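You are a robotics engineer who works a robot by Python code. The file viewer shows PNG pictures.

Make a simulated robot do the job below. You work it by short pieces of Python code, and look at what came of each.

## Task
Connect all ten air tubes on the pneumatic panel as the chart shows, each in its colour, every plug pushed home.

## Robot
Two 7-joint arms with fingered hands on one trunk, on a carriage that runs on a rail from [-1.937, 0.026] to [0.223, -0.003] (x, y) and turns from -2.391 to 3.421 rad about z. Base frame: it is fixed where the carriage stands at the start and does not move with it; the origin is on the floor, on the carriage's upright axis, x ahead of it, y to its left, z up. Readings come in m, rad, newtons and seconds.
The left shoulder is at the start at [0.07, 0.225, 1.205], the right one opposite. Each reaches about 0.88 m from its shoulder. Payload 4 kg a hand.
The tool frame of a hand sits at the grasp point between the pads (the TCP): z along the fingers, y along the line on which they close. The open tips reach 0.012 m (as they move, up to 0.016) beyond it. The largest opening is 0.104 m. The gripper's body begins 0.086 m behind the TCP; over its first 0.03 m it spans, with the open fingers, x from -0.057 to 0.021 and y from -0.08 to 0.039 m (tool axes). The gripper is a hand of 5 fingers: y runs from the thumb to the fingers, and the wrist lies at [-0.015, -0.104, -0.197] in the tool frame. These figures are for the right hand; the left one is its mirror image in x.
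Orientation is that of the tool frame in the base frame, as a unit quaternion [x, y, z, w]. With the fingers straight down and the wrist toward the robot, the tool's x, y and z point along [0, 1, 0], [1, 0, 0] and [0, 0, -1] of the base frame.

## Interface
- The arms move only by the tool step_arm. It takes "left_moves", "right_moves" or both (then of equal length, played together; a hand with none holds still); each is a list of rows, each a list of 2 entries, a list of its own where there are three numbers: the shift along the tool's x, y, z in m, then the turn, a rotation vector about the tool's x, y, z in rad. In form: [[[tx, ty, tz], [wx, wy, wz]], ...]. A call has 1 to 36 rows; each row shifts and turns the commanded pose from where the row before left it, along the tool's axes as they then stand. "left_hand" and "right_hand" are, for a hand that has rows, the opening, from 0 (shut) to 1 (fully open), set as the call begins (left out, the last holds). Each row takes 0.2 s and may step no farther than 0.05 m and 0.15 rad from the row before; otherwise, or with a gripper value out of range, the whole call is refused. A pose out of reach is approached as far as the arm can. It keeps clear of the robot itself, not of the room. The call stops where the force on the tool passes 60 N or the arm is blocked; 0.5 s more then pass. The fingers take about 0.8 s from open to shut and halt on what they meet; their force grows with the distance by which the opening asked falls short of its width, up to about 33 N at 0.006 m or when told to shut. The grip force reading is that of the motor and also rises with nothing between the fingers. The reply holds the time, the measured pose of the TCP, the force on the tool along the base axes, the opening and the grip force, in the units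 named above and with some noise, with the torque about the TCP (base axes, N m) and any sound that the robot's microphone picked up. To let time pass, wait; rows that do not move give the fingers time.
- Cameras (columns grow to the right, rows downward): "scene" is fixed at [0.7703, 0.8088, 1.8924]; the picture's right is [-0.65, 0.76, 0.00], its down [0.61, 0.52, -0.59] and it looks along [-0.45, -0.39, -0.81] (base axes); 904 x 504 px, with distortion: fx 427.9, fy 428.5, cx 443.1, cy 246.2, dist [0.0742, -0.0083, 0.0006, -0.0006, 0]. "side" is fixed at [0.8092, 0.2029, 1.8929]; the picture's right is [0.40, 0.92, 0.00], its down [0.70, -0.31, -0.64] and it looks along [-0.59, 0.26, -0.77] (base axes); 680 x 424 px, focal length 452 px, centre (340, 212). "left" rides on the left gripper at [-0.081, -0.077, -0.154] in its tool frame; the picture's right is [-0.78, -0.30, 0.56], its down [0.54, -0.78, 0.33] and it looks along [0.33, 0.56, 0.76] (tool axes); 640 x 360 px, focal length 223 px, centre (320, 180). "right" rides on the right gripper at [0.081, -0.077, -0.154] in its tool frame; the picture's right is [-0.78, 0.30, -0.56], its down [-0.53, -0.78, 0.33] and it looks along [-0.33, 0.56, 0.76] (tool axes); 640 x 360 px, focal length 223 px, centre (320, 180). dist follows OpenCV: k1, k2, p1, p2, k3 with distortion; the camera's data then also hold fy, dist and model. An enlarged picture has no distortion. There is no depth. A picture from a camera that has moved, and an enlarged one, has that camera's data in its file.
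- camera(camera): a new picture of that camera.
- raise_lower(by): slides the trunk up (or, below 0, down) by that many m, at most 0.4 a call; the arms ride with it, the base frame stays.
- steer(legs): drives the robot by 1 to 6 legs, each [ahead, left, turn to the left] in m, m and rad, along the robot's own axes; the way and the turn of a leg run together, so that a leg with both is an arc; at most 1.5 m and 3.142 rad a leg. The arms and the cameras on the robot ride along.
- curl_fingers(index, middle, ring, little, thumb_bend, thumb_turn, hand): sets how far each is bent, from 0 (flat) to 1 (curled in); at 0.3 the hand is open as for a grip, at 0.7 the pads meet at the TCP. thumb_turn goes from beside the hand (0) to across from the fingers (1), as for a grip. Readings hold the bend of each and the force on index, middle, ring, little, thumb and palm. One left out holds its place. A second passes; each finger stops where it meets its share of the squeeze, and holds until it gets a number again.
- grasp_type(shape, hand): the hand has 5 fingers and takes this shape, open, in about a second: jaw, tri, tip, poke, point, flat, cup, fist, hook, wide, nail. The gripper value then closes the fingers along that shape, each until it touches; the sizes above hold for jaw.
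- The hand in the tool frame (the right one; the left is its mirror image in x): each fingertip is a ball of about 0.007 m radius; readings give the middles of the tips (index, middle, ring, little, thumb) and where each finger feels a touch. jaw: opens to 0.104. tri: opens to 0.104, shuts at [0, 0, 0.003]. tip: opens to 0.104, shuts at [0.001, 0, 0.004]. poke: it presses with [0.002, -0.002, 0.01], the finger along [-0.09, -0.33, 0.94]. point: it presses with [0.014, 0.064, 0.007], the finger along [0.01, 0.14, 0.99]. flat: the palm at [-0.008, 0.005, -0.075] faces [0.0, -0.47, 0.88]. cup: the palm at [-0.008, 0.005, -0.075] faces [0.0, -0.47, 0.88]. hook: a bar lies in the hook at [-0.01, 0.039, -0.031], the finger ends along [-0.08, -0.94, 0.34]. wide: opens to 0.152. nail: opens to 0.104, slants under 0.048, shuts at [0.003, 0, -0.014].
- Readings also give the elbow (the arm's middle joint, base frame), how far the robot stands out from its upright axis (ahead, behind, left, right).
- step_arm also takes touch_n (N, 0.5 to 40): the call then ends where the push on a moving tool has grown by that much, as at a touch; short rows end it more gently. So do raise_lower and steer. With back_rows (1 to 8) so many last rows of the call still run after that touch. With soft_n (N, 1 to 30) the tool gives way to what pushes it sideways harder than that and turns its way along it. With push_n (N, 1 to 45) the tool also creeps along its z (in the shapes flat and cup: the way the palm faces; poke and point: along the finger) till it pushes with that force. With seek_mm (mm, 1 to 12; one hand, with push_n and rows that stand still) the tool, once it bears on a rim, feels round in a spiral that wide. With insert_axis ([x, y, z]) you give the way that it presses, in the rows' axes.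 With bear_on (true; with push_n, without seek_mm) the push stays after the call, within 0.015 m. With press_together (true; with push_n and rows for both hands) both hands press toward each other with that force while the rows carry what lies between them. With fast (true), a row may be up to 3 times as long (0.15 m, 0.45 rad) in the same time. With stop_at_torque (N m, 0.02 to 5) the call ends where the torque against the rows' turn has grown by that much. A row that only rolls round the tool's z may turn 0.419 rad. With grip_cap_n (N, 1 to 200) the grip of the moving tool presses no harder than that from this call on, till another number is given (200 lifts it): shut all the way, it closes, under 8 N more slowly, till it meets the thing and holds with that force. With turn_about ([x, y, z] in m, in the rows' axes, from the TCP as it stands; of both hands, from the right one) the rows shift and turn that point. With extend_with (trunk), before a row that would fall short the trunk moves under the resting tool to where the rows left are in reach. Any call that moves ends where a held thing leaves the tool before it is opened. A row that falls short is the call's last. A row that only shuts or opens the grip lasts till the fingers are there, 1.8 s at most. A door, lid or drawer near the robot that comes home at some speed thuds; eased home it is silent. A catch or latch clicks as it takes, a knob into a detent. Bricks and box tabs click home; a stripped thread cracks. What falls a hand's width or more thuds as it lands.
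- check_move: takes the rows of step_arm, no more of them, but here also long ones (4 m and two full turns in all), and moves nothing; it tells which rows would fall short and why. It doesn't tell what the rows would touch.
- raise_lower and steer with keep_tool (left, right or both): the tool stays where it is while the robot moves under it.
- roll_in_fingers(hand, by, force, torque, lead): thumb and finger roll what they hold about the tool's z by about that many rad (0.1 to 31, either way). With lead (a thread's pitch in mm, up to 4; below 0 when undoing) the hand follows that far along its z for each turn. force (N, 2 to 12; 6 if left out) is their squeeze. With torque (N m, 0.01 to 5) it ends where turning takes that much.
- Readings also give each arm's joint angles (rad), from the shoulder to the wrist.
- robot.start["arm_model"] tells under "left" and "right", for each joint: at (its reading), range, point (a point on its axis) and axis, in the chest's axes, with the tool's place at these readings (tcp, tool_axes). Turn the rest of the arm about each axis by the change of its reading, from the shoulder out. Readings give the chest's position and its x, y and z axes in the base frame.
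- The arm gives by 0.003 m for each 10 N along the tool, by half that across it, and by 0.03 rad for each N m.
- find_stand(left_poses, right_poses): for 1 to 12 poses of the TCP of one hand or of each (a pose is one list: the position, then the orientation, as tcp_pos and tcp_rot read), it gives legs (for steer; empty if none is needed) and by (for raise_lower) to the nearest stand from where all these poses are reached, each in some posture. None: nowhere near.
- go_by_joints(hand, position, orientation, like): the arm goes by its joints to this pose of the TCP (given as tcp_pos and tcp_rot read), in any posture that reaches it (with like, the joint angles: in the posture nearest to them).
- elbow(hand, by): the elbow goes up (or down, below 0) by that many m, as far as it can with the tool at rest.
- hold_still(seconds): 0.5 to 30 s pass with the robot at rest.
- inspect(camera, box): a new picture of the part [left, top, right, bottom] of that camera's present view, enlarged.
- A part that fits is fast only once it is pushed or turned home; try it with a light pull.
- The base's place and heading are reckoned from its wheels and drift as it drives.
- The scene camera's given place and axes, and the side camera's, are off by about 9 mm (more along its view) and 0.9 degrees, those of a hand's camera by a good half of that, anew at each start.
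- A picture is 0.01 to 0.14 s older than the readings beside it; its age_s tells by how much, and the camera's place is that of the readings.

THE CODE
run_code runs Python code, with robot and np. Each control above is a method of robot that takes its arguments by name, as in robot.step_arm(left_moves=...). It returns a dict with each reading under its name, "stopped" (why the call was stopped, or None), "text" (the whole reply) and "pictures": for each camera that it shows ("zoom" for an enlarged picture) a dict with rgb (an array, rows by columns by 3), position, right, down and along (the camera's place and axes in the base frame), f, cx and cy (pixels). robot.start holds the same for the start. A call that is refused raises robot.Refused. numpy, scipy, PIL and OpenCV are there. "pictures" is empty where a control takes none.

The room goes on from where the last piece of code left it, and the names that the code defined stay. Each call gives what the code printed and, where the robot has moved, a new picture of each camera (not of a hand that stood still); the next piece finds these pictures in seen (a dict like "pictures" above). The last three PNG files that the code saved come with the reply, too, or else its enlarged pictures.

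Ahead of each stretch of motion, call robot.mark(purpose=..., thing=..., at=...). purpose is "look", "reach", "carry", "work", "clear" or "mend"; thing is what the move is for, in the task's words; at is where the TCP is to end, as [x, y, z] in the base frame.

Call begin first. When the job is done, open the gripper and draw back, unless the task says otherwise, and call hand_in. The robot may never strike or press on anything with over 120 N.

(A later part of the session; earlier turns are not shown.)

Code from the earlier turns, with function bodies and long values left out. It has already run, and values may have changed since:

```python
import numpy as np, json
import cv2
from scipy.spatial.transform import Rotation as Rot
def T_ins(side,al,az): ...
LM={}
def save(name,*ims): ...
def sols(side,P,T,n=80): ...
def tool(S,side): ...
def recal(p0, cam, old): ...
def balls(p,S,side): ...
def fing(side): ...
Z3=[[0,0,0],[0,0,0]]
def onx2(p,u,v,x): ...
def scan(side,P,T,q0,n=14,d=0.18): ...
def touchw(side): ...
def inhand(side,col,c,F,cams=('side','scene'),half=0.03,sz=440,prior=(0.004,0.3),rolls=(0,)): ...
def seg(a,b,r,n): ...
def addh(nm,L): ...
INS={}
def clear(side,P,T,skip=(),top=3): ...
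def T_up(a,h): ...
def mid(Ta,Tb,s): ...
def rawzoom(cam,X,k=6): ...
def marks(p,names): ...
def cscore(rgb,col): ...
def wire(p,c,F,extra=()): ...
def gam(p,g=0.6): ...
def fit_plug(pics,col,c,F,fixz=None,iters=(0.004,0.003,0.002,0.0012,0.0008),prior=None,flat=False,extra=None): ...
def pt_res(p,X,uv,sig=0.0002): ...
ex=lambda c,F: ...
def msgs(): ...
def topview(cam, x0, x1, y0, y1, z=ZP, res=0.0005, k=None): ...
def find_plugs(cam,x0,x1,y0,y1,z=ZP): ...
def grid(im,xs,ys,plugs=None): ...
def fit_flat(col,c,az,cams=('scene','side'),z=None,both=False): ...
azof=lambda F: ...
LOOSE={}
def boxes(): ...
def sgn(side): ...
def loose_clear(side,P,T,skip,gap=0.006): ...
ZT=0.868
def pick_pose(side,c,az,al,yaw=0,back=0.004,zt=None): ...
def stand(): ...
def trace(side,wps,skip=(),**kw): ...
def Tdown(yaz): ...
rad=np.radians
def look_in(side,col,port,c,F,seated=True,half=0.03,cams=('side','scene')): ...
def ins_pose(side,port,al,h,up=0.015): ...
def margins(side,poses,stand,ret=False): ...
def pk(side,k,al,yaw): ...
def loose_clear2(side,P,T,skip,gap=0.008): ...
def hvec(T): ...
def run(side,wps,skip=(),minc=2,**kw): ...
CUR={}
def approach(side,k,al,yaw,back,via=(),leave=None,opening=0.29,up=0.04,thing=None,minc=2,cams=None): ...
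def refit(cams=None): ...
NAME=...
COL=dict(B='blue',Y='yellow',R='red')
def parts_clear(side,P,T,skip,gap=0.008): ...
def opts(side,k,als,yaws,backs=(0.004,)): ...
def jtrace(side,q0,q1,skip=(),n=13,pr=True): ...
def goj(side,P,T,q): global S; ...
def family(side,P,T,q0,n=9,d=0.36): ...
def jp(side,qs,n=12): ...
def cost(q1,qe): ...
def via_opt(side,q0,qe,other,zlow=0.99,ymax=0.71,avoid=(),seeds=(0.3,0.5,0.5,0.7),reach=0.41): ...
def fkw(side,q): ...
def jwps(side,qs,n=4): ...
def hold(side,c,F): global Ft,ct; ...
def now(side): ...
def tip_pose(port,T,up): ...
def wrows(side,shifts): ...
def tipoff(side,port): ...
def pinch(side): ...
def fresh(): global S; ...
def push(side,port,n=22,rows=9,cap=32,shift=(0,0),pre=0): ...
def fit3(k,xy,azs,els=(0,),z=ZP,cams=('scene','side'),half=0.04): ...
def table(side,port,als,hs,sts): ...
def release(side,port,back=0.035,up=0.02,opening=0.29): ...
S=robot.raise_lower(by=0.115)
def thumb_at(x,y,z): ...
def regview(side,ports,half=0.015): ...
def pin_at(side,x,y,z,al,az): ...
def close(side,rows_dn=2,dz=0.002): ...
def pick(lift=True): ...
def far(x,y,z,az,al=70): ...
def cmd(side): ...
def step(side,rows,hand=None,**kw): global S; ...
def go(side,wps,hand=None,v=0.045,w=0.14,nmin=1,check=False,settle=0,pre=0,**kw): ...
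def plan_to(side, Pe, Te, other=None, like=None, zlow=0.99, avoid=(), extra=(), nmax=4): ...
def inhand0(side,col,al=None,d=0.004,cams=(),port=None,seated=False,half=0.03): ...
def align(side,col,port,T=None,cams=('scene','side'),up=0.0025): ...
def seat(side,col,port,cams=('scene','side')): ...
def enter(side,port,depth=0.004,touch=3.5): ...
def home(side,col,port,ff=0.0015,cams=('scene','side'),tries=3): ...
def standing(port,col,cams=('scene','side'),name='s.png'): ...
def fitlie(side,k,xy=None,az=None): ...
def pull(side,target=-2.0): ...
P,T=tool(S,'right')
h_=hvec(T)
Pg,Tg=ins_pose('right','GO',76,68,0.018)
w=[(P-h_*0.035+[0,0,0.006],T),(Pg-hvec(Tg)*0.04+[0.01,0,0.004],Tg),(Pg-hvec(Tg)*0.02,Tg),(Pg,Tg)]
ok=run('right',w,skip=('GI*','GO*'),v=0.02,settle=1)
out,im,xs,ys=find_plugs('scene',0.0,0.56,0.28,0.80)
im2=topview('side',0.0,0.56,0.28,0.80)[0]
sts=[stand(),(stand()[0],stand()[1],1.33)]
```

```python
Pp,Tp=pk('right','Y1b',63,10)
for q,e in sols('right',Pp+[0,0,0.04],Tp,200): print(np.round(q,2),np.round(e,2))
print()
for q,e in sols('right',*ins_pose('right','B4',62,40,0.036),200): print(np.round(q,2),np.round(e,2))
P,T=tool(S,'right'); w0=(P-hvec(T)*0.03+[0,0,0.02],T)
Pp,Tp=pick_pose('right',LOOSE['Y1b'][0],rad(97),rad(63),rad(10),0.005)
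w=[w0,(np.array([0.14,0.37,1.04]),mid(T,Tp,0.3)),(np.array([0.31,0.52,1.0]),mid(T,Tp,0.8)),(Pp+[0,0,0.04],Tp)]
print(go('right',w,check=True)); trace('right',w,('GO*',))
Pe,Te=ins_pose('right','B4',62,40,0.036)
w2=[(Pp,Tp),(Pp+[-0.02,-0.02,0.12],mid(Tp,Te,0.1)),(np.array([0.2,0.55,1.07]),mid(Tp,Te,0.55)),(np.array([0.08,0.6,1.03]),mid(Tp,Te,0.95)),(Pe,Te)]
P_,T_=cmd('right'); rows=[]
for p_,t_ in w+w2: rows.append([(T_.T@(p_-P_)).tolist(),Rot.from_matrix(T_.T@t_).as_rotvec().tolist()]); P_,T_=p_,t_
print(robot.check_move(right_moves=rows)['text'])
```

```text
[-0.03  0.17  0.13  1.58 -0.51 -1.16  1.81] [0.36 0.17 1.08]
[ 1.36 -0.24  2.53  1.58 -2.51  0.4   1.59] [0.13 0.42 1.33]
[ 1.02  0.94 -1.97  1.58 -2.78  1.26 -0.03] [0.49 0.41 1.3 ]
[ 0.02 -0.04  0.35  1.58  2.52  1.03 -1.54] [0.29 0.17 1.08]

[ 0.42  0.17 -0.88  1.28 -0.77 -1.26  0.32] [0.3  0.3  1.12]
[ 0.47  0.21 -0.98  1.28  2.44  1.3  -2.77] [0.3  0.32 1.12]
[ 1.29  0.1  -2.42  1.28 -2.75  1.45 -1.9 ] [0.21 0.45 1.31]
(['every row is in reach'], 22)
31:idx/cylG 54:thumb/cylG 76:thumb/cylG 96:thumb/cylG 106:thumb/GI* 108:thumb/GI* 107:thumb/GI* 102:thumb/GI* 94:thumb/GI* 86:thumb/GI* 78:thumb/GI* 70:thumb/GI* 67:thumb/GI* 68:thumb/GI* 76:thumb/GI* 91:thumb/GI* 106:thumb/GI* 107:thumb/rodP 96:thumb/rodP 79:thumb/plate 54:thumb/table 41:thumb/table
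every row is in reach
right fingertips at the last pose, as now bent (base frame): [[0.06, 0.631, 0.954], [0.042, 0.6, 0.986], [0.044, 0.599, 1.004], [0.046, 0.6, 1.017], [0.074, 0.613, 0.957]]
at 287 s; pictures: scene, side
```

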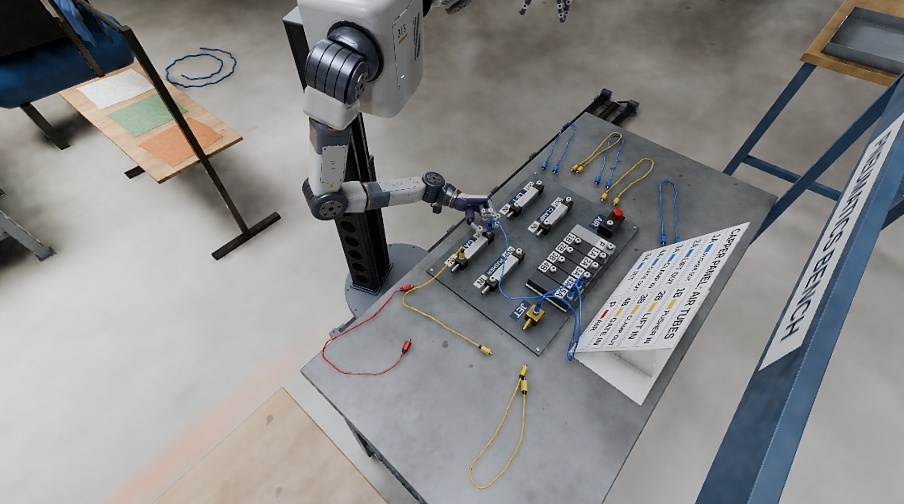

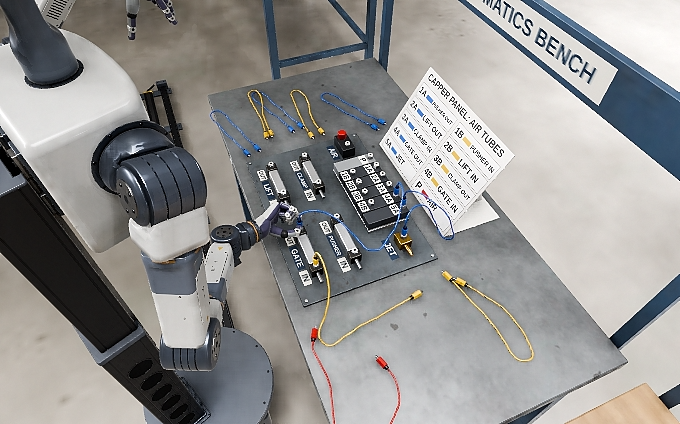

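```python
ok=approach('right','Y1b',63,10,0.005,via=[(np.array([0.14,0.37,1.05]),mid(T,Tp,0.3)),(np.array([0.31,0.52,1.015]),mid(T,Tp,0.8))],leave=('GO',0.03,0.02),opening=0.29,up=0.035)
standing('GO','B')
```

```text
31:idx/cylG 55:thumb/cylG 78:thumb/cylG 101:thumb/cylG 111:thumb/GI* 115:thumb/GI* 115:thumb/GI* 110:thumb/GI* 103:thumb/GI* 96:thumb/GI* 88:thumb/GI* 81:thumb/GI* 78:thumb/GI* 80:thumb/GI* 87:thumb/GI* 100:thumb/GI* 116:thumb/GI* 121:thumb/rodP 106:thumb/rodP 85:thumb/plate 54:thumb/table 39:thumb/table
go 23 rows; stopped None err mm [ 0.2 -1.5  0.1] deg [-0.2 -0.   0. ] F [-0.1, 0.1, 0.7] open 0.0308 q [-0.04  0.24  0.05  1.57 -0.47 -1.18  1.89] []
Y1b [0.3577 0.6145 0.8674] moved [-0.2 -0.2 -0.3] az 97 el 2 {'n': 111, 'good': 74}
GO centre [-0.   0.6 12.2] [-0.02 -0.04 -1.  ] {'n': 117, 'good': 111}
at 294 s; pictures: scene, right, side, p.png, s.png
```

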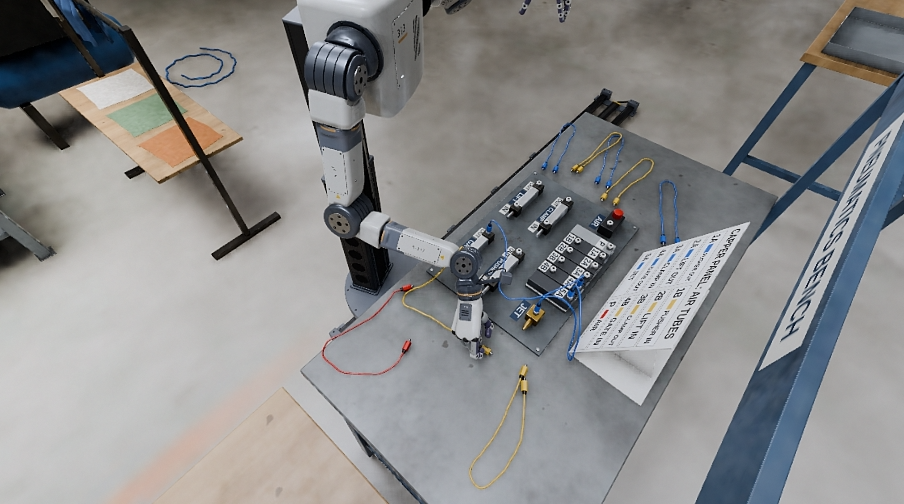

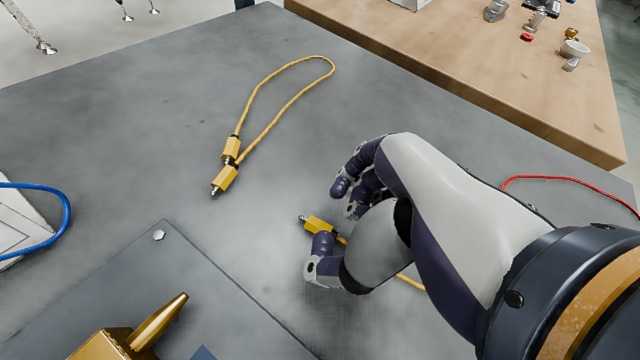

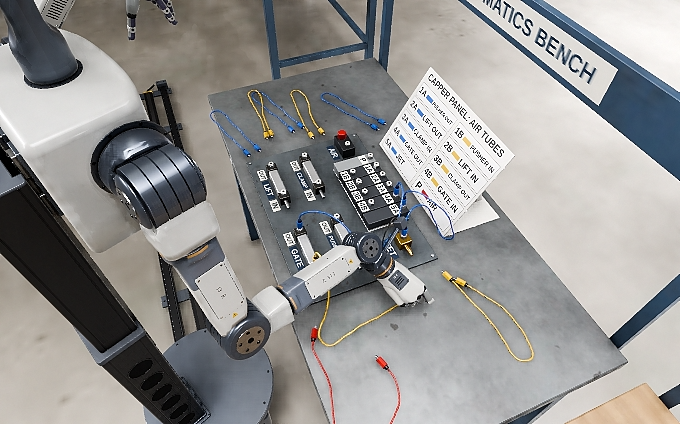

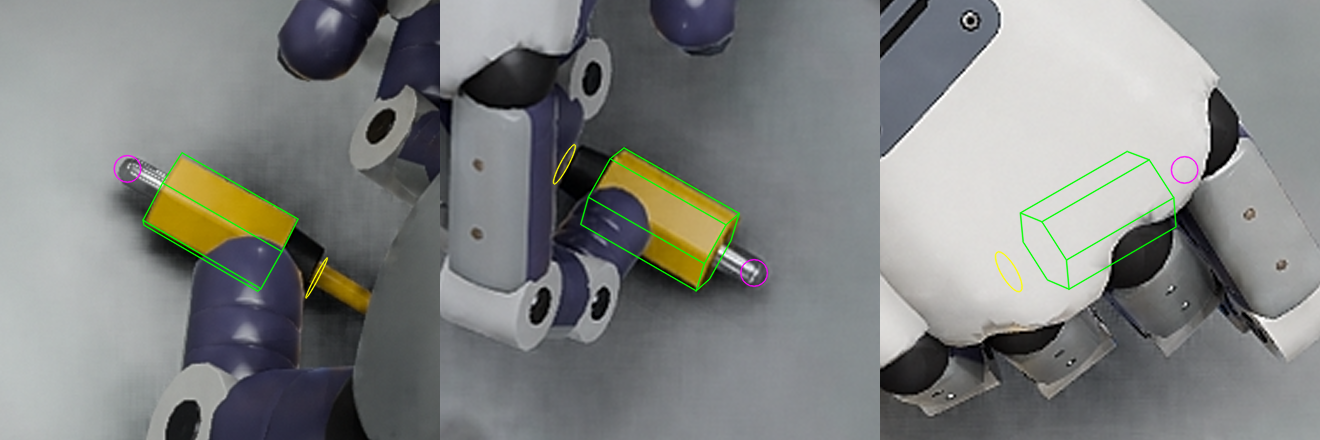

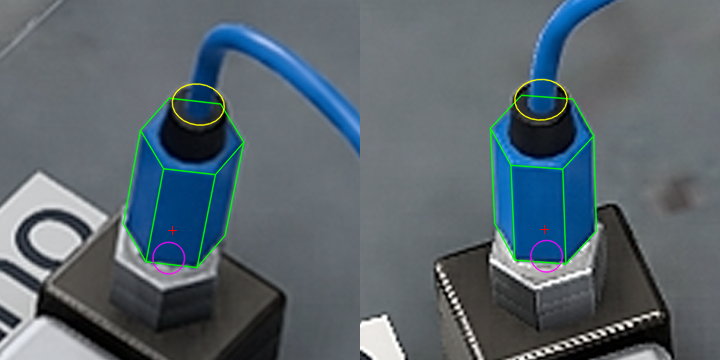

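```python
def pick():
    side,k=CUR['side'],CUR['k']; c,F=LOOSE[k]; Pp,Tp=pick_pose(side,c,rad(azof(F)),rad(CUR['al']),rad(CUR['yaw']),CUR['back'],zt=ZT+CUR.get('dz',0))
    go(side,[(Pp+[0,0,0.018],Tp),(Pp+[0,0,0.005],Tp)],v=0.012)
    close(side); return held(side)
def held(side): return 0.003<S[side+'_opening']<0.017 and min(S[side+'_finger forces'][0],S[side+'_finger forces'][4])>1.5
def lift(side,col,port,al,h):
    robot.mark(purpose='carry',thing=COL[col]+' air tube plug to port '+NAME[port],at=ins_pose(side,port,al,h,0.016)[0].round(3).tolist())
    step(side,wrows(side,[[0,0,0.008]]*3),hand=0,grip_cap_n=12); fing(side); return held(side)
ok=pick() and lift('right','Y','B4',62,40)
c,F=inhand0('right','Y',63,0.004)
if ok:
    P,T=tool(S,'right'); Pe,Te=ins_pose('right','B4',62,40,0.036)
    w=[(P+[-0.02,-0.02,0.11],mid(T,Te,0.1)),(np.array([0.2,0.55,1.07]),mid(T,Te,0.55)),(np.array([0.08,0.6,1.03]),mid(T,Te,0.95)),(Pe,Te)]
    ok=run('right',w,skip=('B4',),hand=0,grip_cap_n=24,settle=1); fing('right')
    if ok: c,F=inhand0('right','Y',cams=('scene','side'),port='B4')
```

```text
go 4 rows; stopped None err mm [-0.8 -2.  -0. ] deg [-0.2 -0.  -0.1] F [0.0, 0.1, -0.1] open 0.0308 q [-0.03  0.22  0.04  1.46 -0.51 -1.1   1.95] []
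P [0.3572 0.6132 0.8548] tips [0.3794 0.6156 0.8681 0.3375 0.601  0.8696] touch [[0.3755, 0.6116, 0.8602], None, None, None, [0.3355, 0.6007, 0.8612]]
[0.7, -0.6, 4.3]
{'opening': 0.0105, 'finger_force': 4.9, 'finger forces': [6.8, 0.1, 0.0, 0.0, 6.4, 0.0], 'bend': [0.74, 0.98, 1.0, 1.0, 0.5, 1.0], 'touch': [[0.0017, 0.0082, -0.0113], None, None, None, [0.0012, -0.0102, -0.0127]], 'wrist_force': [-0.1, -0.8, 3.4], 'wrist_torque': [-0.03, -0.04, -0.01]} tips [0.0029, 0.0104, -0.0131] [0.0026, -0.0148, -0.0144] stopped None
P [0.3572 0.613  0.8548] tips [0.3681 0.6129 0.8678 0.3443 0.6046 0.8688] touch [[0.3661, 0.612, 0.8657], None, None, None, [0.3488, 0.6055, 0.8667]]
{'opening': 0.0097, 'finger_force': 5.0, 'finger forces': [5.3, 0.0, 0.1, 0.0, 4.9, 0.0], 'bend': [0.74, 1.0, 1.0, 1.0, 0.5, 1.0], 'touch': [[0.0031, 0.0069, -0.0115], None, None, None, [0.002, -0.0093, -0.0126]], 'wrist_force': [0.8, -0.1, 0.6], 'wrist_torque': [0.01, -0.02, 0.01]} tips [0.0036, 0.0109, -0.0127] [0.0032, -0.0146, -0.0156] stopped None
alpha 61 a_y 0.11 ahead 4.2 mm ct [ 0.0065 -0.0015 -0.011 ] axis [-0.19  0.98 -0.03] {'n': 54, 'good': 42}
54:thumb/table 95:thumb/plate 122:thumb/plate 132:thumb/rodP 133:thumb/PI 135:thumb/PI 138:thumb/PI 142:thumb/PI 146:thumb/PI 149:thumb/PI 150:thumb/PI 150:thumb/PI 152:thumb/PI 144:cam/GO* 135:cam/GO* 124:cam/GO* 109:cam/GO* 90:cam/GO* 50:idx/B3 33:idx/B3
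go 21 rows; stopped None err mm [ 1.6 -0.3  0.3] deg [ 0.1 -0.   0.3] F [-0.1, -0.2, -0.3] open 0.0078 q [ 0.49  0.23 -1.02  1.28 -0.68 -1.32  0.39] []
{'opening': 0.0078, 'finger_force': 10.7, 'finger forces': [10.8, 0.1, 0.0, 0.1, 10.4, 0.1], 'bend': [0.74, 1.0, 1.0, 1.0, 0.5, 1.0], 'touch': [[0.002, 0.0048, -0.0103], None, None, None, [0.0003, -0.009, -0.0097]], 'wrist_force': [-0.1, -0.2, -0.3], 'wrist_torque': [-0.03, 0.03, -0.01]} tips [0.0037, 0.0091, -0.0136] [0.0026, -0.0132, -0.0142] stopped None
alpha 79 a_y 0.04 ahead 7.0 mm ct [ 0.0093 -0.0007 -0.0089] axis [-0.24 -0.16 -0.96] {'n': 140, 'good': 65}
   centre [ 3.   0.5 27.7] tip [-2.4 -3.   6.7] pinch [ 2.7 -1.5 35.5]
at 304 s; pictures: scene, right, side, p.png
```

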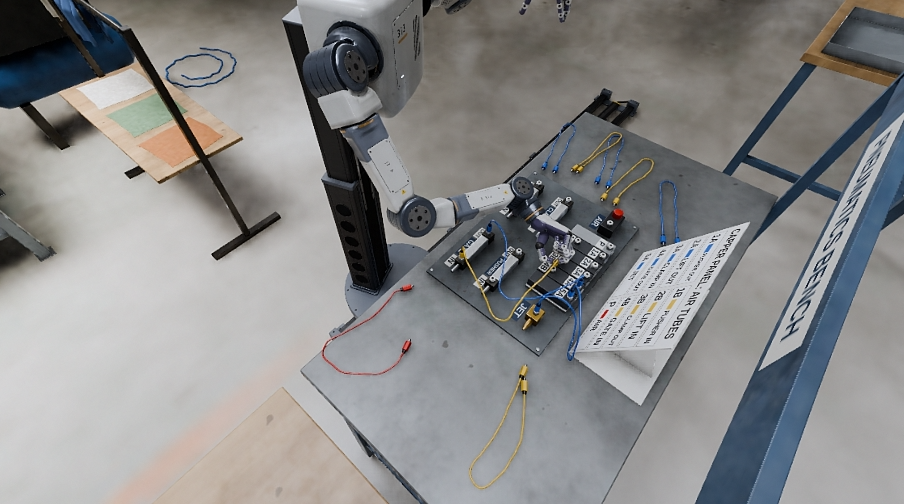

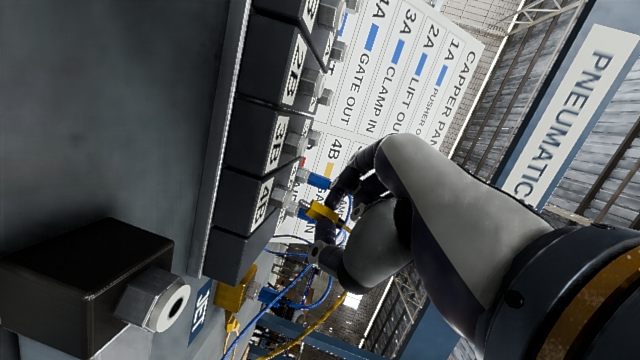

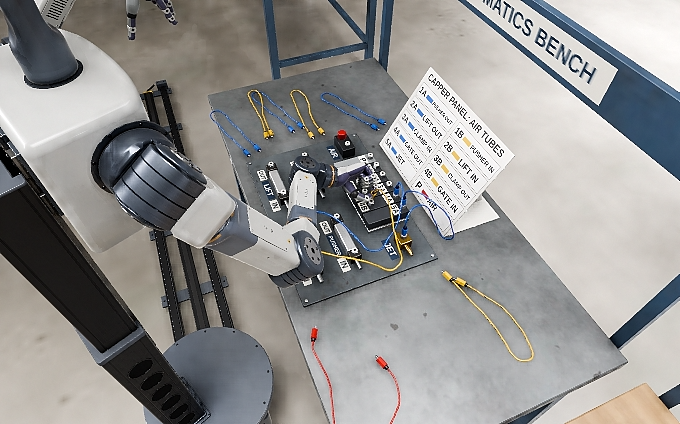

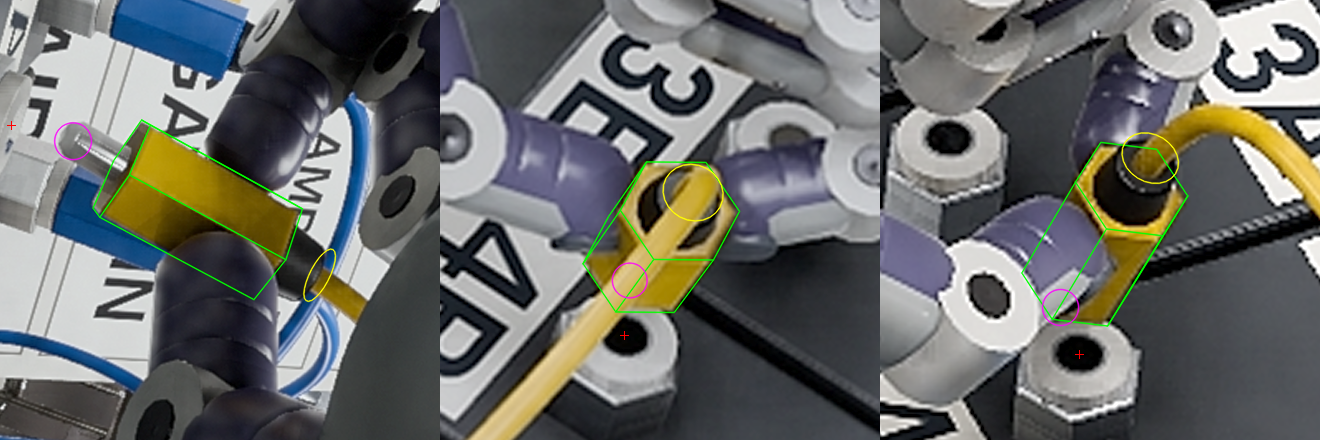

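```python
for al in(70,74,77): print(al,[(h,clear('right',*ins_pose('right','B4',al,h,0.018),skip=('B4',),top=1)[0]) for h in(32,36,40,44)])
Ti=T_ins('right',rad(73),rad(39))
if clear('right',*ins_pose('right','B4',73,39,0.018),skip=('B4',))[0][0]>=5:
    go('right',[tip_pose('B4',Ti,0.0035)],v=0.006,w=0.06,settle=1); c,F=inhand0('right','Y',cams=('scene','side'),port='B4')
    ok=seat('right','Y','B4')
```

```text
70 [(32, (19, 'thumb', 'manifold')), (36, (19, 'idx', 'B3')), (40, (18, 'idx', 'B3')), (44, (16, 'idx', 'B3'))]
74 [(32, (9, 'cam', 'plate')), (36, (9, 'cam', 'plate')), (40, (9, 'cam', 'plate')), (44, (9, 'cam', 'plate'))]
77 [(32, (1, 'cam', 'plate')), (36, (1, 'cam', 'plate')), (40, (1, 'cam', 'plate')), (44, (1, 'cam', 'plate'))]
go 6 rows; stopped None err mm [-0.7  0.8 -2.1] deg [-0.4 -0.  -0. ] F [-0.1, 0.3, 0.6] open 0.0077 q [ 0.51  0.16 -1.09  1.13 -0.83 -1.38  0.42] []
alpha 77 a_y 0.05 ahead 4.3 mm ct [ 0.0066 -0.0014 -0.0094] axis [-0.08 -0.01 -1.  ] {'n': 134, 'good': 62}
   centre [ 2.2  1.3 26.1] tip [0.4 0.9 4.2] pinch [ 0.1 -1.3 30.7]
enter touch tip [ 0.3 -1.5 -1.8] F [0.7, -0.3, 0.0] [16.7, 0.0, 0.1, 0.0, 17.5, 0.0]
alpha 75 a_y 0.04 ahead 4.8 mm ct [ 0.0063 -0.0007 -0.0079] axis [-0.04  0.01 -1.  ] {'n': 141, 'good': 58}
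   centre [ 2.8  0.2 19.9] tip [ 1.9  0.5 -2. ] pinch [ 0.  -3.2 24.8]
touch [3.0, -2.7, -1.8]
alpha 73 a_y 0.01 ahead 5.7 mm ct [ 0.0073 -0.002  -0.0085] axis [ 0.    0.01 -1.  ] {'n': 134, 'good': 68}
   centre [ 0.9  0.2 18.4] tip [ 0.9  0.4 -3.6] pinch [-2.1 -1.5 24.1]
at 309 s; pictures: scene, right, side, p.png
```

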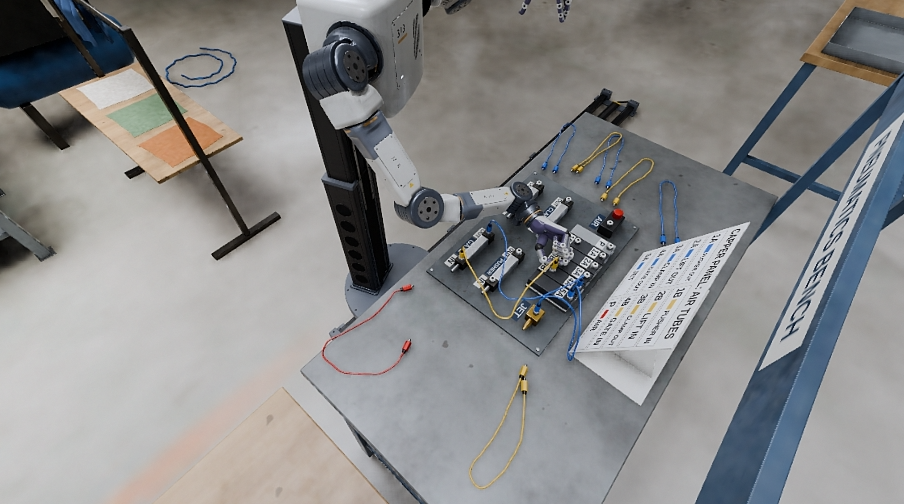

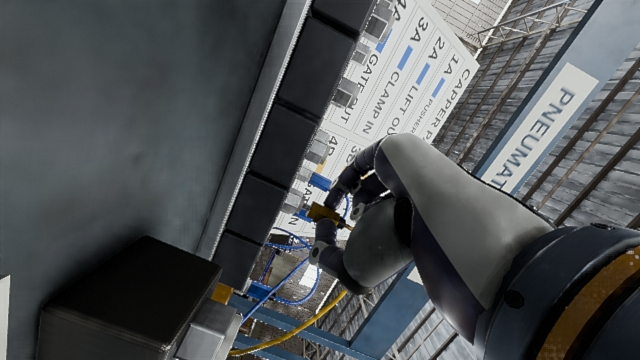

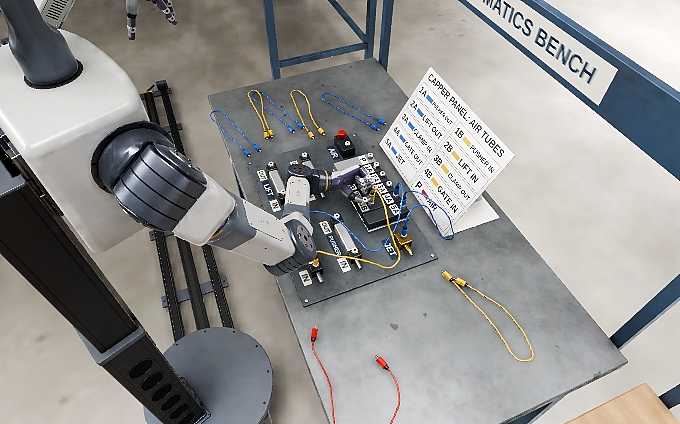

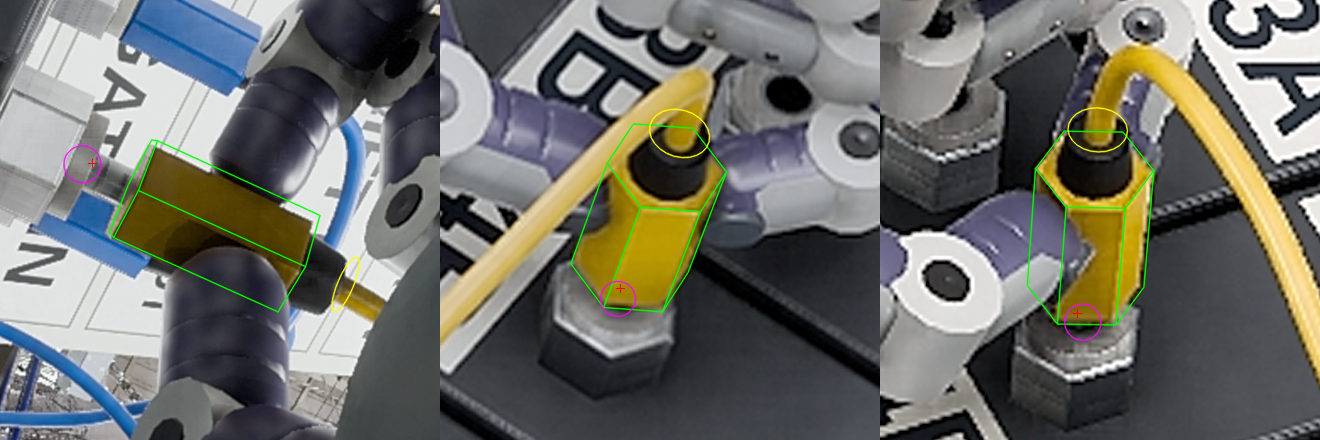

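```python
def home(side,col,port,ff=0.0015,cams=('scene','side'),tries=3,extra=(0,0),cap=32):
    P,T=tool(S,side); f=np.array(S[side+'_wrist_force']); s=-T[:2,1]*ff+f[:2]/5e3+extra
    sn=push(side,port,n=22,rows=6,shift=s,pre=1,cap=cap)
    for i in range(tries):
        c,F=inhand0(side,col,cams=cams,port=port,seated=True)
        if sn or i==tries-1: break
        lean=-F[:2,2]/abs(F[2,2]); print('lean',np.round(lean,3))
        if S[side+'_opening']<0.001 or np.hypot(*lean)>0.3 or c[2]-LM[port][2]<0.013: break
        sn=push(side,port,n=24,rows=4,shift=-lean*0.018,cap=cap)
    return sn
sn=home('right','Y','B4',ff=0.001,extra=hvec(Ti)[:2]*0.001,cap=28); print(sn)
if sn: pull('right'); INS['B4']='Y'; LOOSE.pop('Y1b',None); c,F=inhand0('right','Y',cams=('scene','side'),port='B4',seated=True)
```

```text
push None [3.4, -4.3, 19.9] [26.4, 0.1, 0.1, 0.0, 31.7, 0.0] 0.0064 pinch off [-2.3 -3.2 15.5] ['heard: snap']
alpha 72 a_y -0.02 ahead 2.5 mm ct [ 0.0024 -0.0006 -0.0091] axis [ 0.02  0.01 -1.  ] {'n': 114, 'good': 60}
   centre [ 0.8  0.1 13.1] tip [ 1.3  0.3 -8.9] pinch [-2.3 -3.2 15.5]
True
pull [ 3.4 -4.3 19.9] [-1.4 -0.6  3.5] [-0.4, 1.2, -2.3] k 1978 pinch rose -0.3
alpha 75 a_y 0.02 ahead 2.4 mm ct [ 0.0037 -0.0004 -0.0093] axis [-0.02  0.   -1.  ] {'n': 137, 'good': 79}
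   centre [ 0.9  0.2 12.8] tip [ 0.4  0.3 -9.2] pinch [-1.3 -3.3 15.3]
at 312 s; pictures: scene, right, side, p.png
```

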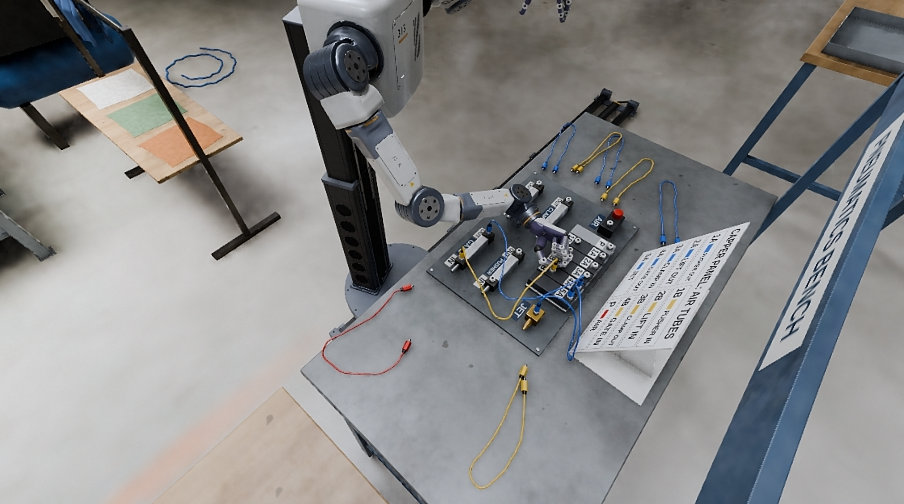

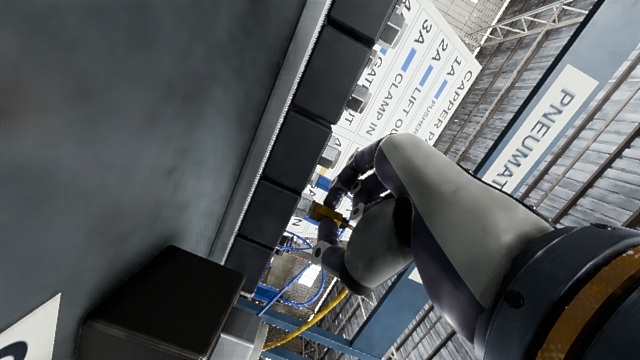

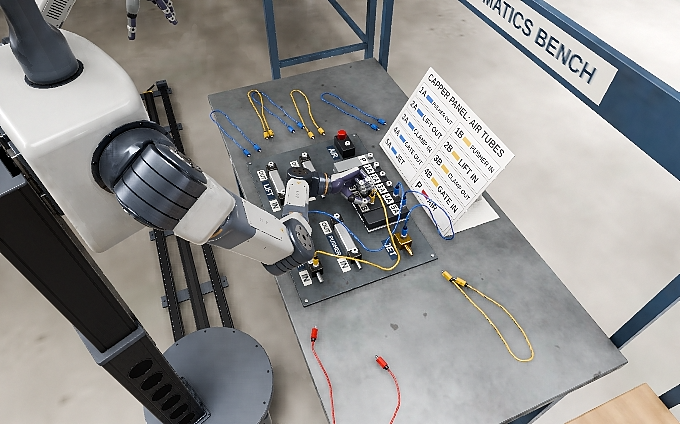

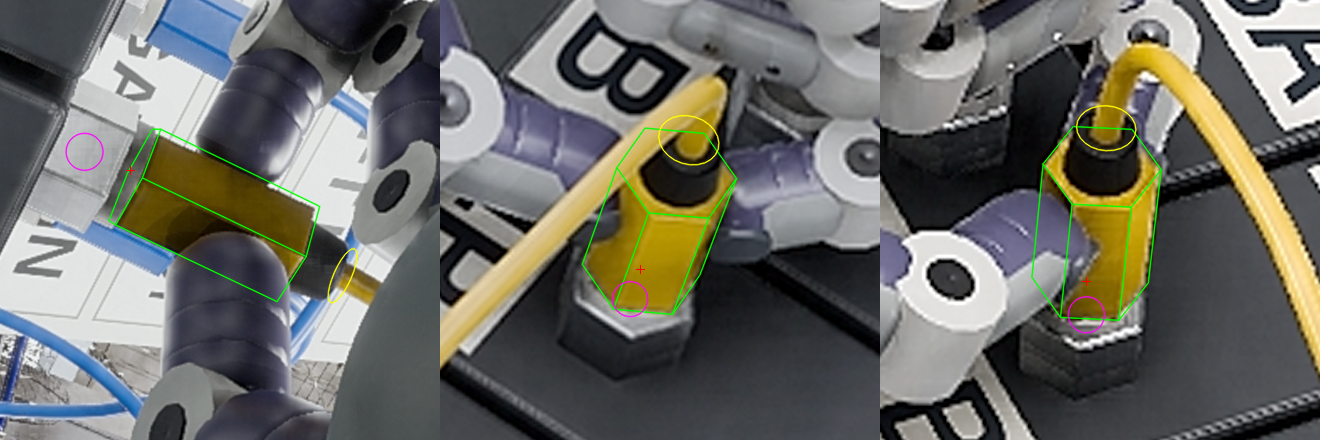

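```python
INS0=dict(INS)
def ctab(side,port,als,hs):
    for al in als: print(side,port,al,' '.join('%d:%d%s'%(h,c[0],c[1][0]+'/'+c[2][:3] if c[0]<8 else '') for h in hs for c in clear(side,*ins_pose(side,port,al,h,0.017),skip=(port,),top=1)))
for p_ in ('A3','CI','A2','LO','B3','CO','B2','LI','A1','PO'):
    if p_[0] in'AB': ctab('left',p_,(60,70,-30,-40),range(10,80,10))
    else: ctab('left',p_,(65,-45),range(-40,161,20))
    INS[p_]='B'
INS.clear(); INS.update(INS0)
for al in(-35,-40,-45,-50): print(al,clear('left',*pk('left','B3a',al,0),top=5))
```

```text
left A3 60 10:19 20:19 30:14 40:11 50:10 60:4i/A4* 70:-2i/A4*
left A3 70 10:13 20:10 30:-8c/air 40:-7c/air 50:-5c/man 60:-20c/man 70:-13c/man
left A3 -30 10:11 20:10 30:9 40:9 50:9 60:6t/A4* 70:-1t/A4*
left A3 -40 10:2l/A2 20:2l/A2 30:2l/A2 40:3r/A2 50:3r/A2 60:5r/A2 70:0t/A4*
left CI 65 -40:-4c/man -20:-14c/AIR 0:18 20:18 40:18 60:1c/cyl 80:11 100:18 120:18 140:18 160:-3c/GO*
left CI -45 -40:11 -20:10 0:7l/cyl 20:7l/cyl 40:8 60:10 80:14 100:19 120:19 140:19 160:19
left A2 60 10:19 20:19 30:0c/BUT 40:-2c/BUT 50:10 60:4i/A3* 70:-2i/A3*
left A2 70 10:12 20:18 30:-11c/air 40:-16c/air 50:-6c/air 60:4i/A3* 70:-2i/A3*
left A2 -30 10:11 20:10 30:9 40:9 50:9 60:6t/A3* 70:-1t/A3*
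left A2 -40 10:2l/A1 20:2l/A1 30:2l/A1 40:3r/A1 50:3r/A1 60:5r/A1 70:0t/A3*
left LO 65 -40:18 -20:18 0:18 20:18 40:18 60:18 80:18 100:18 120:18 140:18 160:18
left LO -45 -40:19 -20:18 0:19 20:19 40:19 60:19 80:18 100:19 120:19 140:16 160:10
left B3 60 10:13 20:10 30:18 40:16 50:10 60:4i/B4* 70:-2i/B4*
left B3 70 10:-6c/air 20:-12c/air 30:11 40:6c/man 50:-2c/cyl 60:-11c/cyl 70:-9c/cyl
left B3 -30 10:11 20:10 30:9 40:9 50:9 60:6t/B4* 70:-1t/B4*
left B3 -40 10:2l/B2 20:2l/B2 30:2l/B2 40:3r/B2 50:3r/B2 60:5r/B2 70:0t/B4*
left CO 65 -40:3c/air -20:18 0:18 20:18 40:18 60:18 80:15 100:9 120:6p/LO* 140:18 160:-3c/LI
left CO -45 -40:19 -20:18 0:19 20:19 40:19 60:9 80:1p/LO* 100:6p/LO* 120:11 140:16 160:10
left B2 60 10:-1c/BUT 20:-5c/BUT 30:18 40:16 50:2c/CO* 60:-9c/CO* 70:-2i/B3*
left B2 70 10:-16c/air 20:-16c/air 30:9 40:14 50:-2c/cyl 60:-11c/cyl 70:-9c/cyl
left B2 -30 10:11 20:10 30:9 40:9 50:9 60:6t/B3* 70:-1t/B3*
left B2 -40 10:2l/B1 20:2l/B1 30:2l/B1 40:3r/B1 50:3r/B1 60:5r/B1 70:0t/B3*
left LI 65 -40:-2c/man -20:-4c/CO* 0:16 20:10 40:14 60:18 80:18 100:18 120:18 140:18 160:18
left LI -45 -40:16 -20:10 0:7l/cyl 20:7l/cyl 40:8 60:10 80:14 100:19 120:19 140:19 160:19
left A1 60 10:19 20:19 30:0c/BUT 40:-7c/BUT 50:4c/BUT 60:4i/A2* 70:-2i/A2*
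left A1 70 10:15 20:18 30:-10c/air 40:-22c/BUT 50:-6c/air 60:4i/A2* 70:-2i/A2*
left A1 -30 10:11 20:10 30:9 40:9 50:9 60:6t/A2* 70:-1t/A2*
left A1 -40 10:2l/P 20:2l/P 30:2l/P 40:3r/P 50:3r/P 60:5r/P 70:0t/A2*
left PO 65 -40:-14c/man -20:-14c/man 0:-14c/man 20:-5c/cyl 40:15 60:-17c/LI* 80:15 100:9 120:6p/GO* 140:18 160:-3c/GI*
left PO -45 -40:13 -20:18 0:19 20:19 40:19 60:9 80:1p/GO* 100:5p/GO* 120:11 140:16 160:10
-35 [(0, 'thumb', 'table'), (1, 'idx', 'table'), (6, 'cam', 'table'), (20, 'mid', 'table'), (26, 'palm', 'table')]
-40 [(1, 'thumb', 'table'), (1, 'idx', 'table'), (21, 'cam', 'table'), (21, 'mid', 'table'), (30, 'palm', 'table')]
-45 [(1, 'thumb', 'table'), (1, 'idx', 'table'), (21, 'mid', 'table'), (33, 'idx', 'plate'), (34, 'ring', 'table')]
-50 [(1, 'thumb', 'table'), (1, 'idx', 'table'), (22, 'mid', 'table'), (32, 'ring', 'plate'), (33, 'idx', 'plate')]
at 312 s; pictures: none, as the robot has not moved
```

```python
names=['B3a','B3b','Y3a','B4a','Y4b','B5a','B5b']
poses=[pk('left',k,-42,0) for k in names]; lab=list(names)
for p_,al,h in(('A3',-33,45),('A1',-33,45),('B3',-33,45),('B1',-33,45),('CI',-42,80),('LO',-42,50),('CO',-42,30),('LI',-42,80),('PO',-42,30)):
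    poses.append(ins_pose('left',p_,al,h,0.017)); lab.append(p_)
print(lab); res=[]
for x in(-0.35,-0.25,-0.15,-0.05):
    for th in(1.0,1.3,1.6):
        for z in(1.25,1.36):
            m=margins('left',poses,(x,th,z)); res.append((np.sort(m)[:3].mean(),x,th,z,np.round(m,1)))
for r in sorted(res,key=lambda r:-r[0])[:8]: print(round(r[0],2),r[1:4],r[4])
```

```text
['B3a', 'B3b', 'Y3a', 'B4a', 'Y4b', 'B5a', 'B5b', 'A3', 'A1', 'B3', 'B1', 'CI', 'LO', 'CO', 'LI', 'PO']
-0.63 (-0.35, 1.0, 1.25) [ 0.4  0.5  0.8  0.9  0.7 -1.  -1.   0.2  0.6  0.4  0.5  0.2  0.2  0.3  0.1  0.3]
-0.64 (-0.25, 1.0, 1.36) [ 0.7  0.8  0.8  0.8  0.5 -1.  -1.   0.5  0.7  0.5  0.5  0.3  0.1  0.5  0.2  0.5]
-0.64 (-0.25, 1.0, 1.25) [ 0.4  0.5  0.7  0.8  0.6 -1.  -1.   0.5  0.4  0.5  0.4  0.2  0.1  0.2  0.2  0.3]
-1.0 (-0.35, 1.0, 1.36) [ 0.7  0.8  0.9  1.   0.6 -1.  -1.  -1.   0.5  0.2  0.5  0.2  0.1  0.6  0.1  0.2]
-1.0 (-0.35, 1.3, 1.25) [ 0.5  0.6  0.8  0.8  0.5 -1.  -1.  -1.  -1.  -1.   0.2 -1.  -1.  -1.  -1.  -1. ]
-1.0 (-0.35, 1.3, 1.36) [ 0.8  0.9  0.8  0.8 -1.  -1.  -1.  -1.  -1.  -1.   0.  -1.  -1.   0.5 -1.  -1. ]
-1.0 (-0.35, 1.6, 1.25) [ 0.7  0.8  0.6  0.7 -1.  -1.  -1.  -1.  -1.  -1.  -1.  -1.  -1.  -1.  -1.  -1. ]
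-1.0 (-0.35, 1.6, 1.36) [ 0.9  0.9  0.6  0.4 -1.  -1.  -1.  -1.  -1.  -1.  -1.  -1.  -1.   0.4 -1.  -1. ]
at 312 s; pictures: none, as the robot has not moved
```

```python
names=['B3a','Y3a','B4a','Y4b','B5a','B5b']
poses=[pk('left',k,63,0) for k in names]; lab=list(names)
for p_,al,h in(('A3',56,48),('A1',52,50),('B3',58,40),('B1',58,35),('CI',62,30),('CI',62,110),('LO',65,100),('CO',62,50),('LI',65,110),('PO',60,40),('PO',60,90),('PO',60,140)):
    poses.append(ins_pose('left',p_,al,h,0.017)); lab.append(p_+'/%d'%h)
print(lab); res=[]
for x in(-0.3,-0.2,-0.1,0.0):
    for th in(0.9,1.2,1.5):
        for z in(1.25,1.33,1.42):
            m=margins('left',poses,(x,th,z)); res.append((np.sort(m)[:5].mean(),x,th,z,np.round(m,1)))
for r in sorted(res,key=lambda r:-r[0])[:10]: print(round(r[0],2),r[1:4],' '.join('%.1f'%v for v in r[4]))
```

```text
['B3a', 'Y3a', 'B4a', 'Y4b', 'B5a', 'B5b', 'A3/48', 'A1/50', 'B3/40', 'B1/35', 'CI/30', 'CI/110', 'LO/100', 'CO/50', 'LI/110', 'PO/40', 'PO/90', 'PO/140']
0.53 (-0.1, 0.9, 1.42) 0.7 0.8 0.8 0.9 0.7 0.4 0.9 1.0 1.2 1.2 1.0 0.7 0.6 0.9 0.6 1.0 0.8 0.4
0.51 (-0.2, 0.9, 1.42) 0.5 0.8 0.6 0.8 0.8 0.5 0.8 0.9 1.1 1.1 1.1 0.8 0.6 0.9 0.7 1.1 0.9 0.4
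0.35 (-0.1, 1.2, 1.33) 0.3 0.7 0.6 0.9 0.9 0.6 0.9 1.0 1.1 1.2 0.9 0.5 0.3 0.7 0.4 0.9 0.7 0.2
0.31 (0.0, 1.2, 1.33) 0.5 0.9 0.9 1.1 0.8 0.4 1.0 1.0 1.2 1.1 0.9 0.4 0.3 0.9 0.3 0.8 0.5 0.2
0.31 (-0.2, 1.2, 1.33) 0.3 0.5 0.6 0.9 0.9 0.6 0.7 0.9 0.8 1.0 1.0 0.7 0.3 0.7 0.3 0.8 0.6 0.1
0.28 (-0.1, 0.9, 1.33) 0.4 0.7 0.7 0.7 1.1 0.9 1.2 1.2 1.0 1.0 0.7 0.4 0.2 0.7 0.3 0.7 0.5 0.1
0.27 (0.0, 0.9, 1.33) 0.6 0.8 0.9 0.9 1.0 0.7 1.2 1.2 1.0 1.1 0.8 0.3 0.3 0.8 0.2 0.6 0.4 0.1
0.26 (-0.2, 0.9, 1.33) 0.2 0.5 0.4 0.6 1.2 1.0 1.1 1.2 1.1 1.1 0.8 0.5 0.2 0.6 0.2 0.9 0.8 0.2
0.25 (-0.3, 0.9, 1.33) 0.2 0.4 0.5 0.7 1.1 0.9 0.8 1.1 1.0 1.2 0.9 0.6 0.4 0.6 0.2 1.0 0.7 0.1
0.24 (0.0, 0.9, 1.42) 0.7 0.8 0.8 0.9 0.5 -1.0 1.0 1.0 1.2 1.0 1.1 0.6 0.6 0.9 0.5 0.9 0.7 0.6
at 312 s; pictures: none, as the robot has not moved
```

```python
a=fit3('Y2a',(0.340,0.7185),194); b=fit3('Y2b',(0.369,0.740),214); save('p.png',*a,*b)
opts('right','Y2a',(70,76,80,84),(-20,-10,0,15),(0.005,))
table('right','PI',(70,76),list(range(30,70,10))+list(range(120,200,15)),[stand()])
print(margins('right',[pk('right','Y2a',al,y) for al in(70,84) for y in(-20,0)],stand()))
```

```text
Y2a [0.3405 0.7186 0.8658] az 194 el -1 {'n': 136, 'good': 122}
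Y2b [0.3699 0.7402 0.8674] az 214 el 0 {'n': 145, 'good': 112}
70 0.005 [(-20, {'ring/Y2b': -7, 'mid/Y2b': -4, 'idx/Y2b': 2}), (-10, {'ring/Y2b': -7, 'mid/Y2b': -3}), (0, {'ring/Y2b': -6, 'lit/Y2b': 1, 'mid/Y2b': -1}), (15, {'lit/Y2b': 1, 'ring/Y2b': -3, 'mid/Y2b': -1})]
76 0.005 [(-20, {'ring/Y2b': -5, 'mid/Y2b': -2, 'idx/Y2b': 2}), (-10, {'ring/Y2b': -4, 'mid/Y2b': -1}), (0, {'ring/Y2b': -3, 'mid/Y2b': 1}), (15, {'ring/Y2b': -1, 'mid/Y2b': 1})]
80 0.005 [(-20, {'ring/Y2b': -3, 'mid/Y2b': -1, 'idx/Y2b': 2}), (-10, {'ring/Y2b': -2, 'mid/Y2b': 0}), (0, {'ring/Y2b': -1, 'mid/Y2b': 2}), (15, {'ring/Y2b': 1, 'mid/Y2b': 2})]
84 0.005 [(-20, {'ring/Y2b': -1, 'mid/Y2b': 0, 'idx/Y2b': 2}), (-10, {'ring/Y2b': 0, 'mid/Y2b': 1}), (0, {'ring/Y2b': 1, 'mid/Y2b': 3}), (15, {'ring/Y2b': 3, 'mid/Y2b': 4})]
right PI 70 30:10c 40:10c 50:6w 60:-3p 120:17t 135:17t 150:17t 165:17t 180:17t 195:17t
      [0.12 1.93 1.42] [0.6 0.7 0.8 0.8 1.  1.1 1.  0.7 0.5 0.1]
right PI 76 30:-8c 40:-8c 50:-3c 60:-12p 120:5c 135:5c 150:5c 165:5c 180:5c 195:5c
      [0.12 1.93 1.42] [ 0.5  0.7  0.8  0.8  1.   1.2  0.9  0.7  0.3 -1. ]
[0.8694 0.588  0.953  0.8267]
at 312 s; pictures: p.png
```

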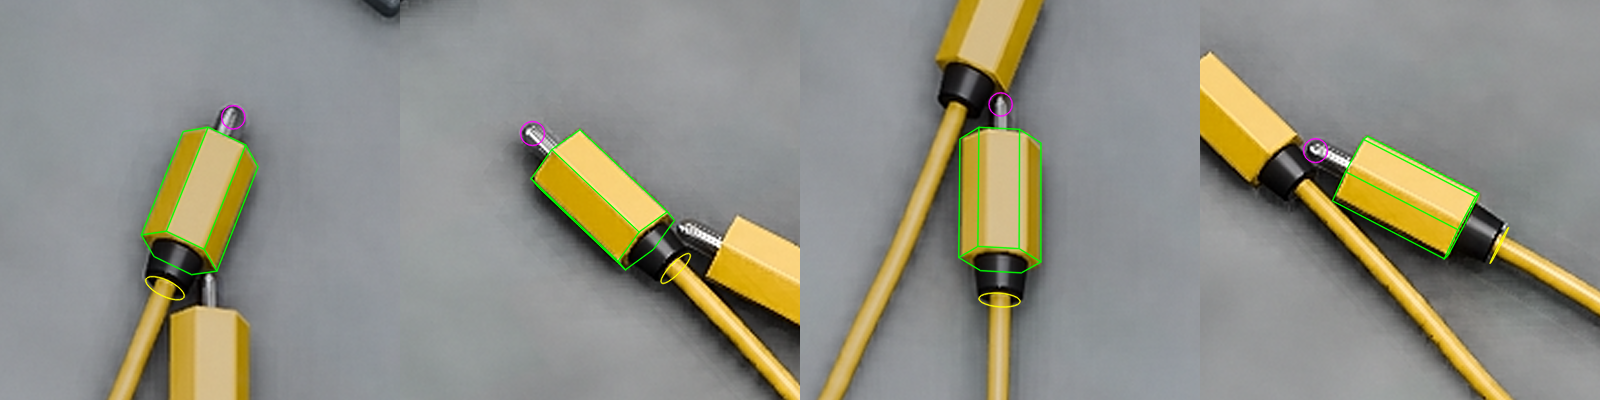

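```python
P,T=tool(S,'right'); Pp,Tp=pk('right','Y2a',80,12)
ok=approach('right','Y2a',80,12,0.005,via=[(np.array([0.07,0.58,1.06]),mid(T,Tp,0.12)),(np.array([0.22,0.60,1.08]),mid(T,Tp,0.6)),(np.array([0.33,0.70,0.99]),mid(T,Tp,0.95))],leave=('B4',0.03,0.025),opening=0.27,up=0.035,cams=('right',))
standing('B4','Y')
```

```text
15:cam/rodL 30:cam/LI 80:cam/LI 116:cam/GO* 131:cam/GO* 146:cam/GO* 148:idx/A5* 150:idx/A5* 145:idx/JET* 143:idx/JET* 137:idx/JET* 128:idx/JET* 122:idx/JET* 126:idx/JET* 122:idx/chart 93:idx/plate 54:thumb/table 37:thumb/table
go 19 rows; stopped None err mm [-1.4 -1.2  0.4] deg [-0.  -0.2  0.1] F [0.5, -0.9, 0.7] open 0.0285 q [ 0.44  0.57 -0.06  0.84  1.07 -0.87 -0.61] []
Y2a [0.341  0.7172 0.866 ] moved [ 0.5 -1.5  0.2] az 194 el 0 {'n': 58, 'good': 52}
B4 centre [ 0.4  0.4 12.4] [ 0.   -0.02 -1.  ] {'n': 114, 'good': 82}
at 318 s; pictures: scene, right, side, p.png, s.png
```

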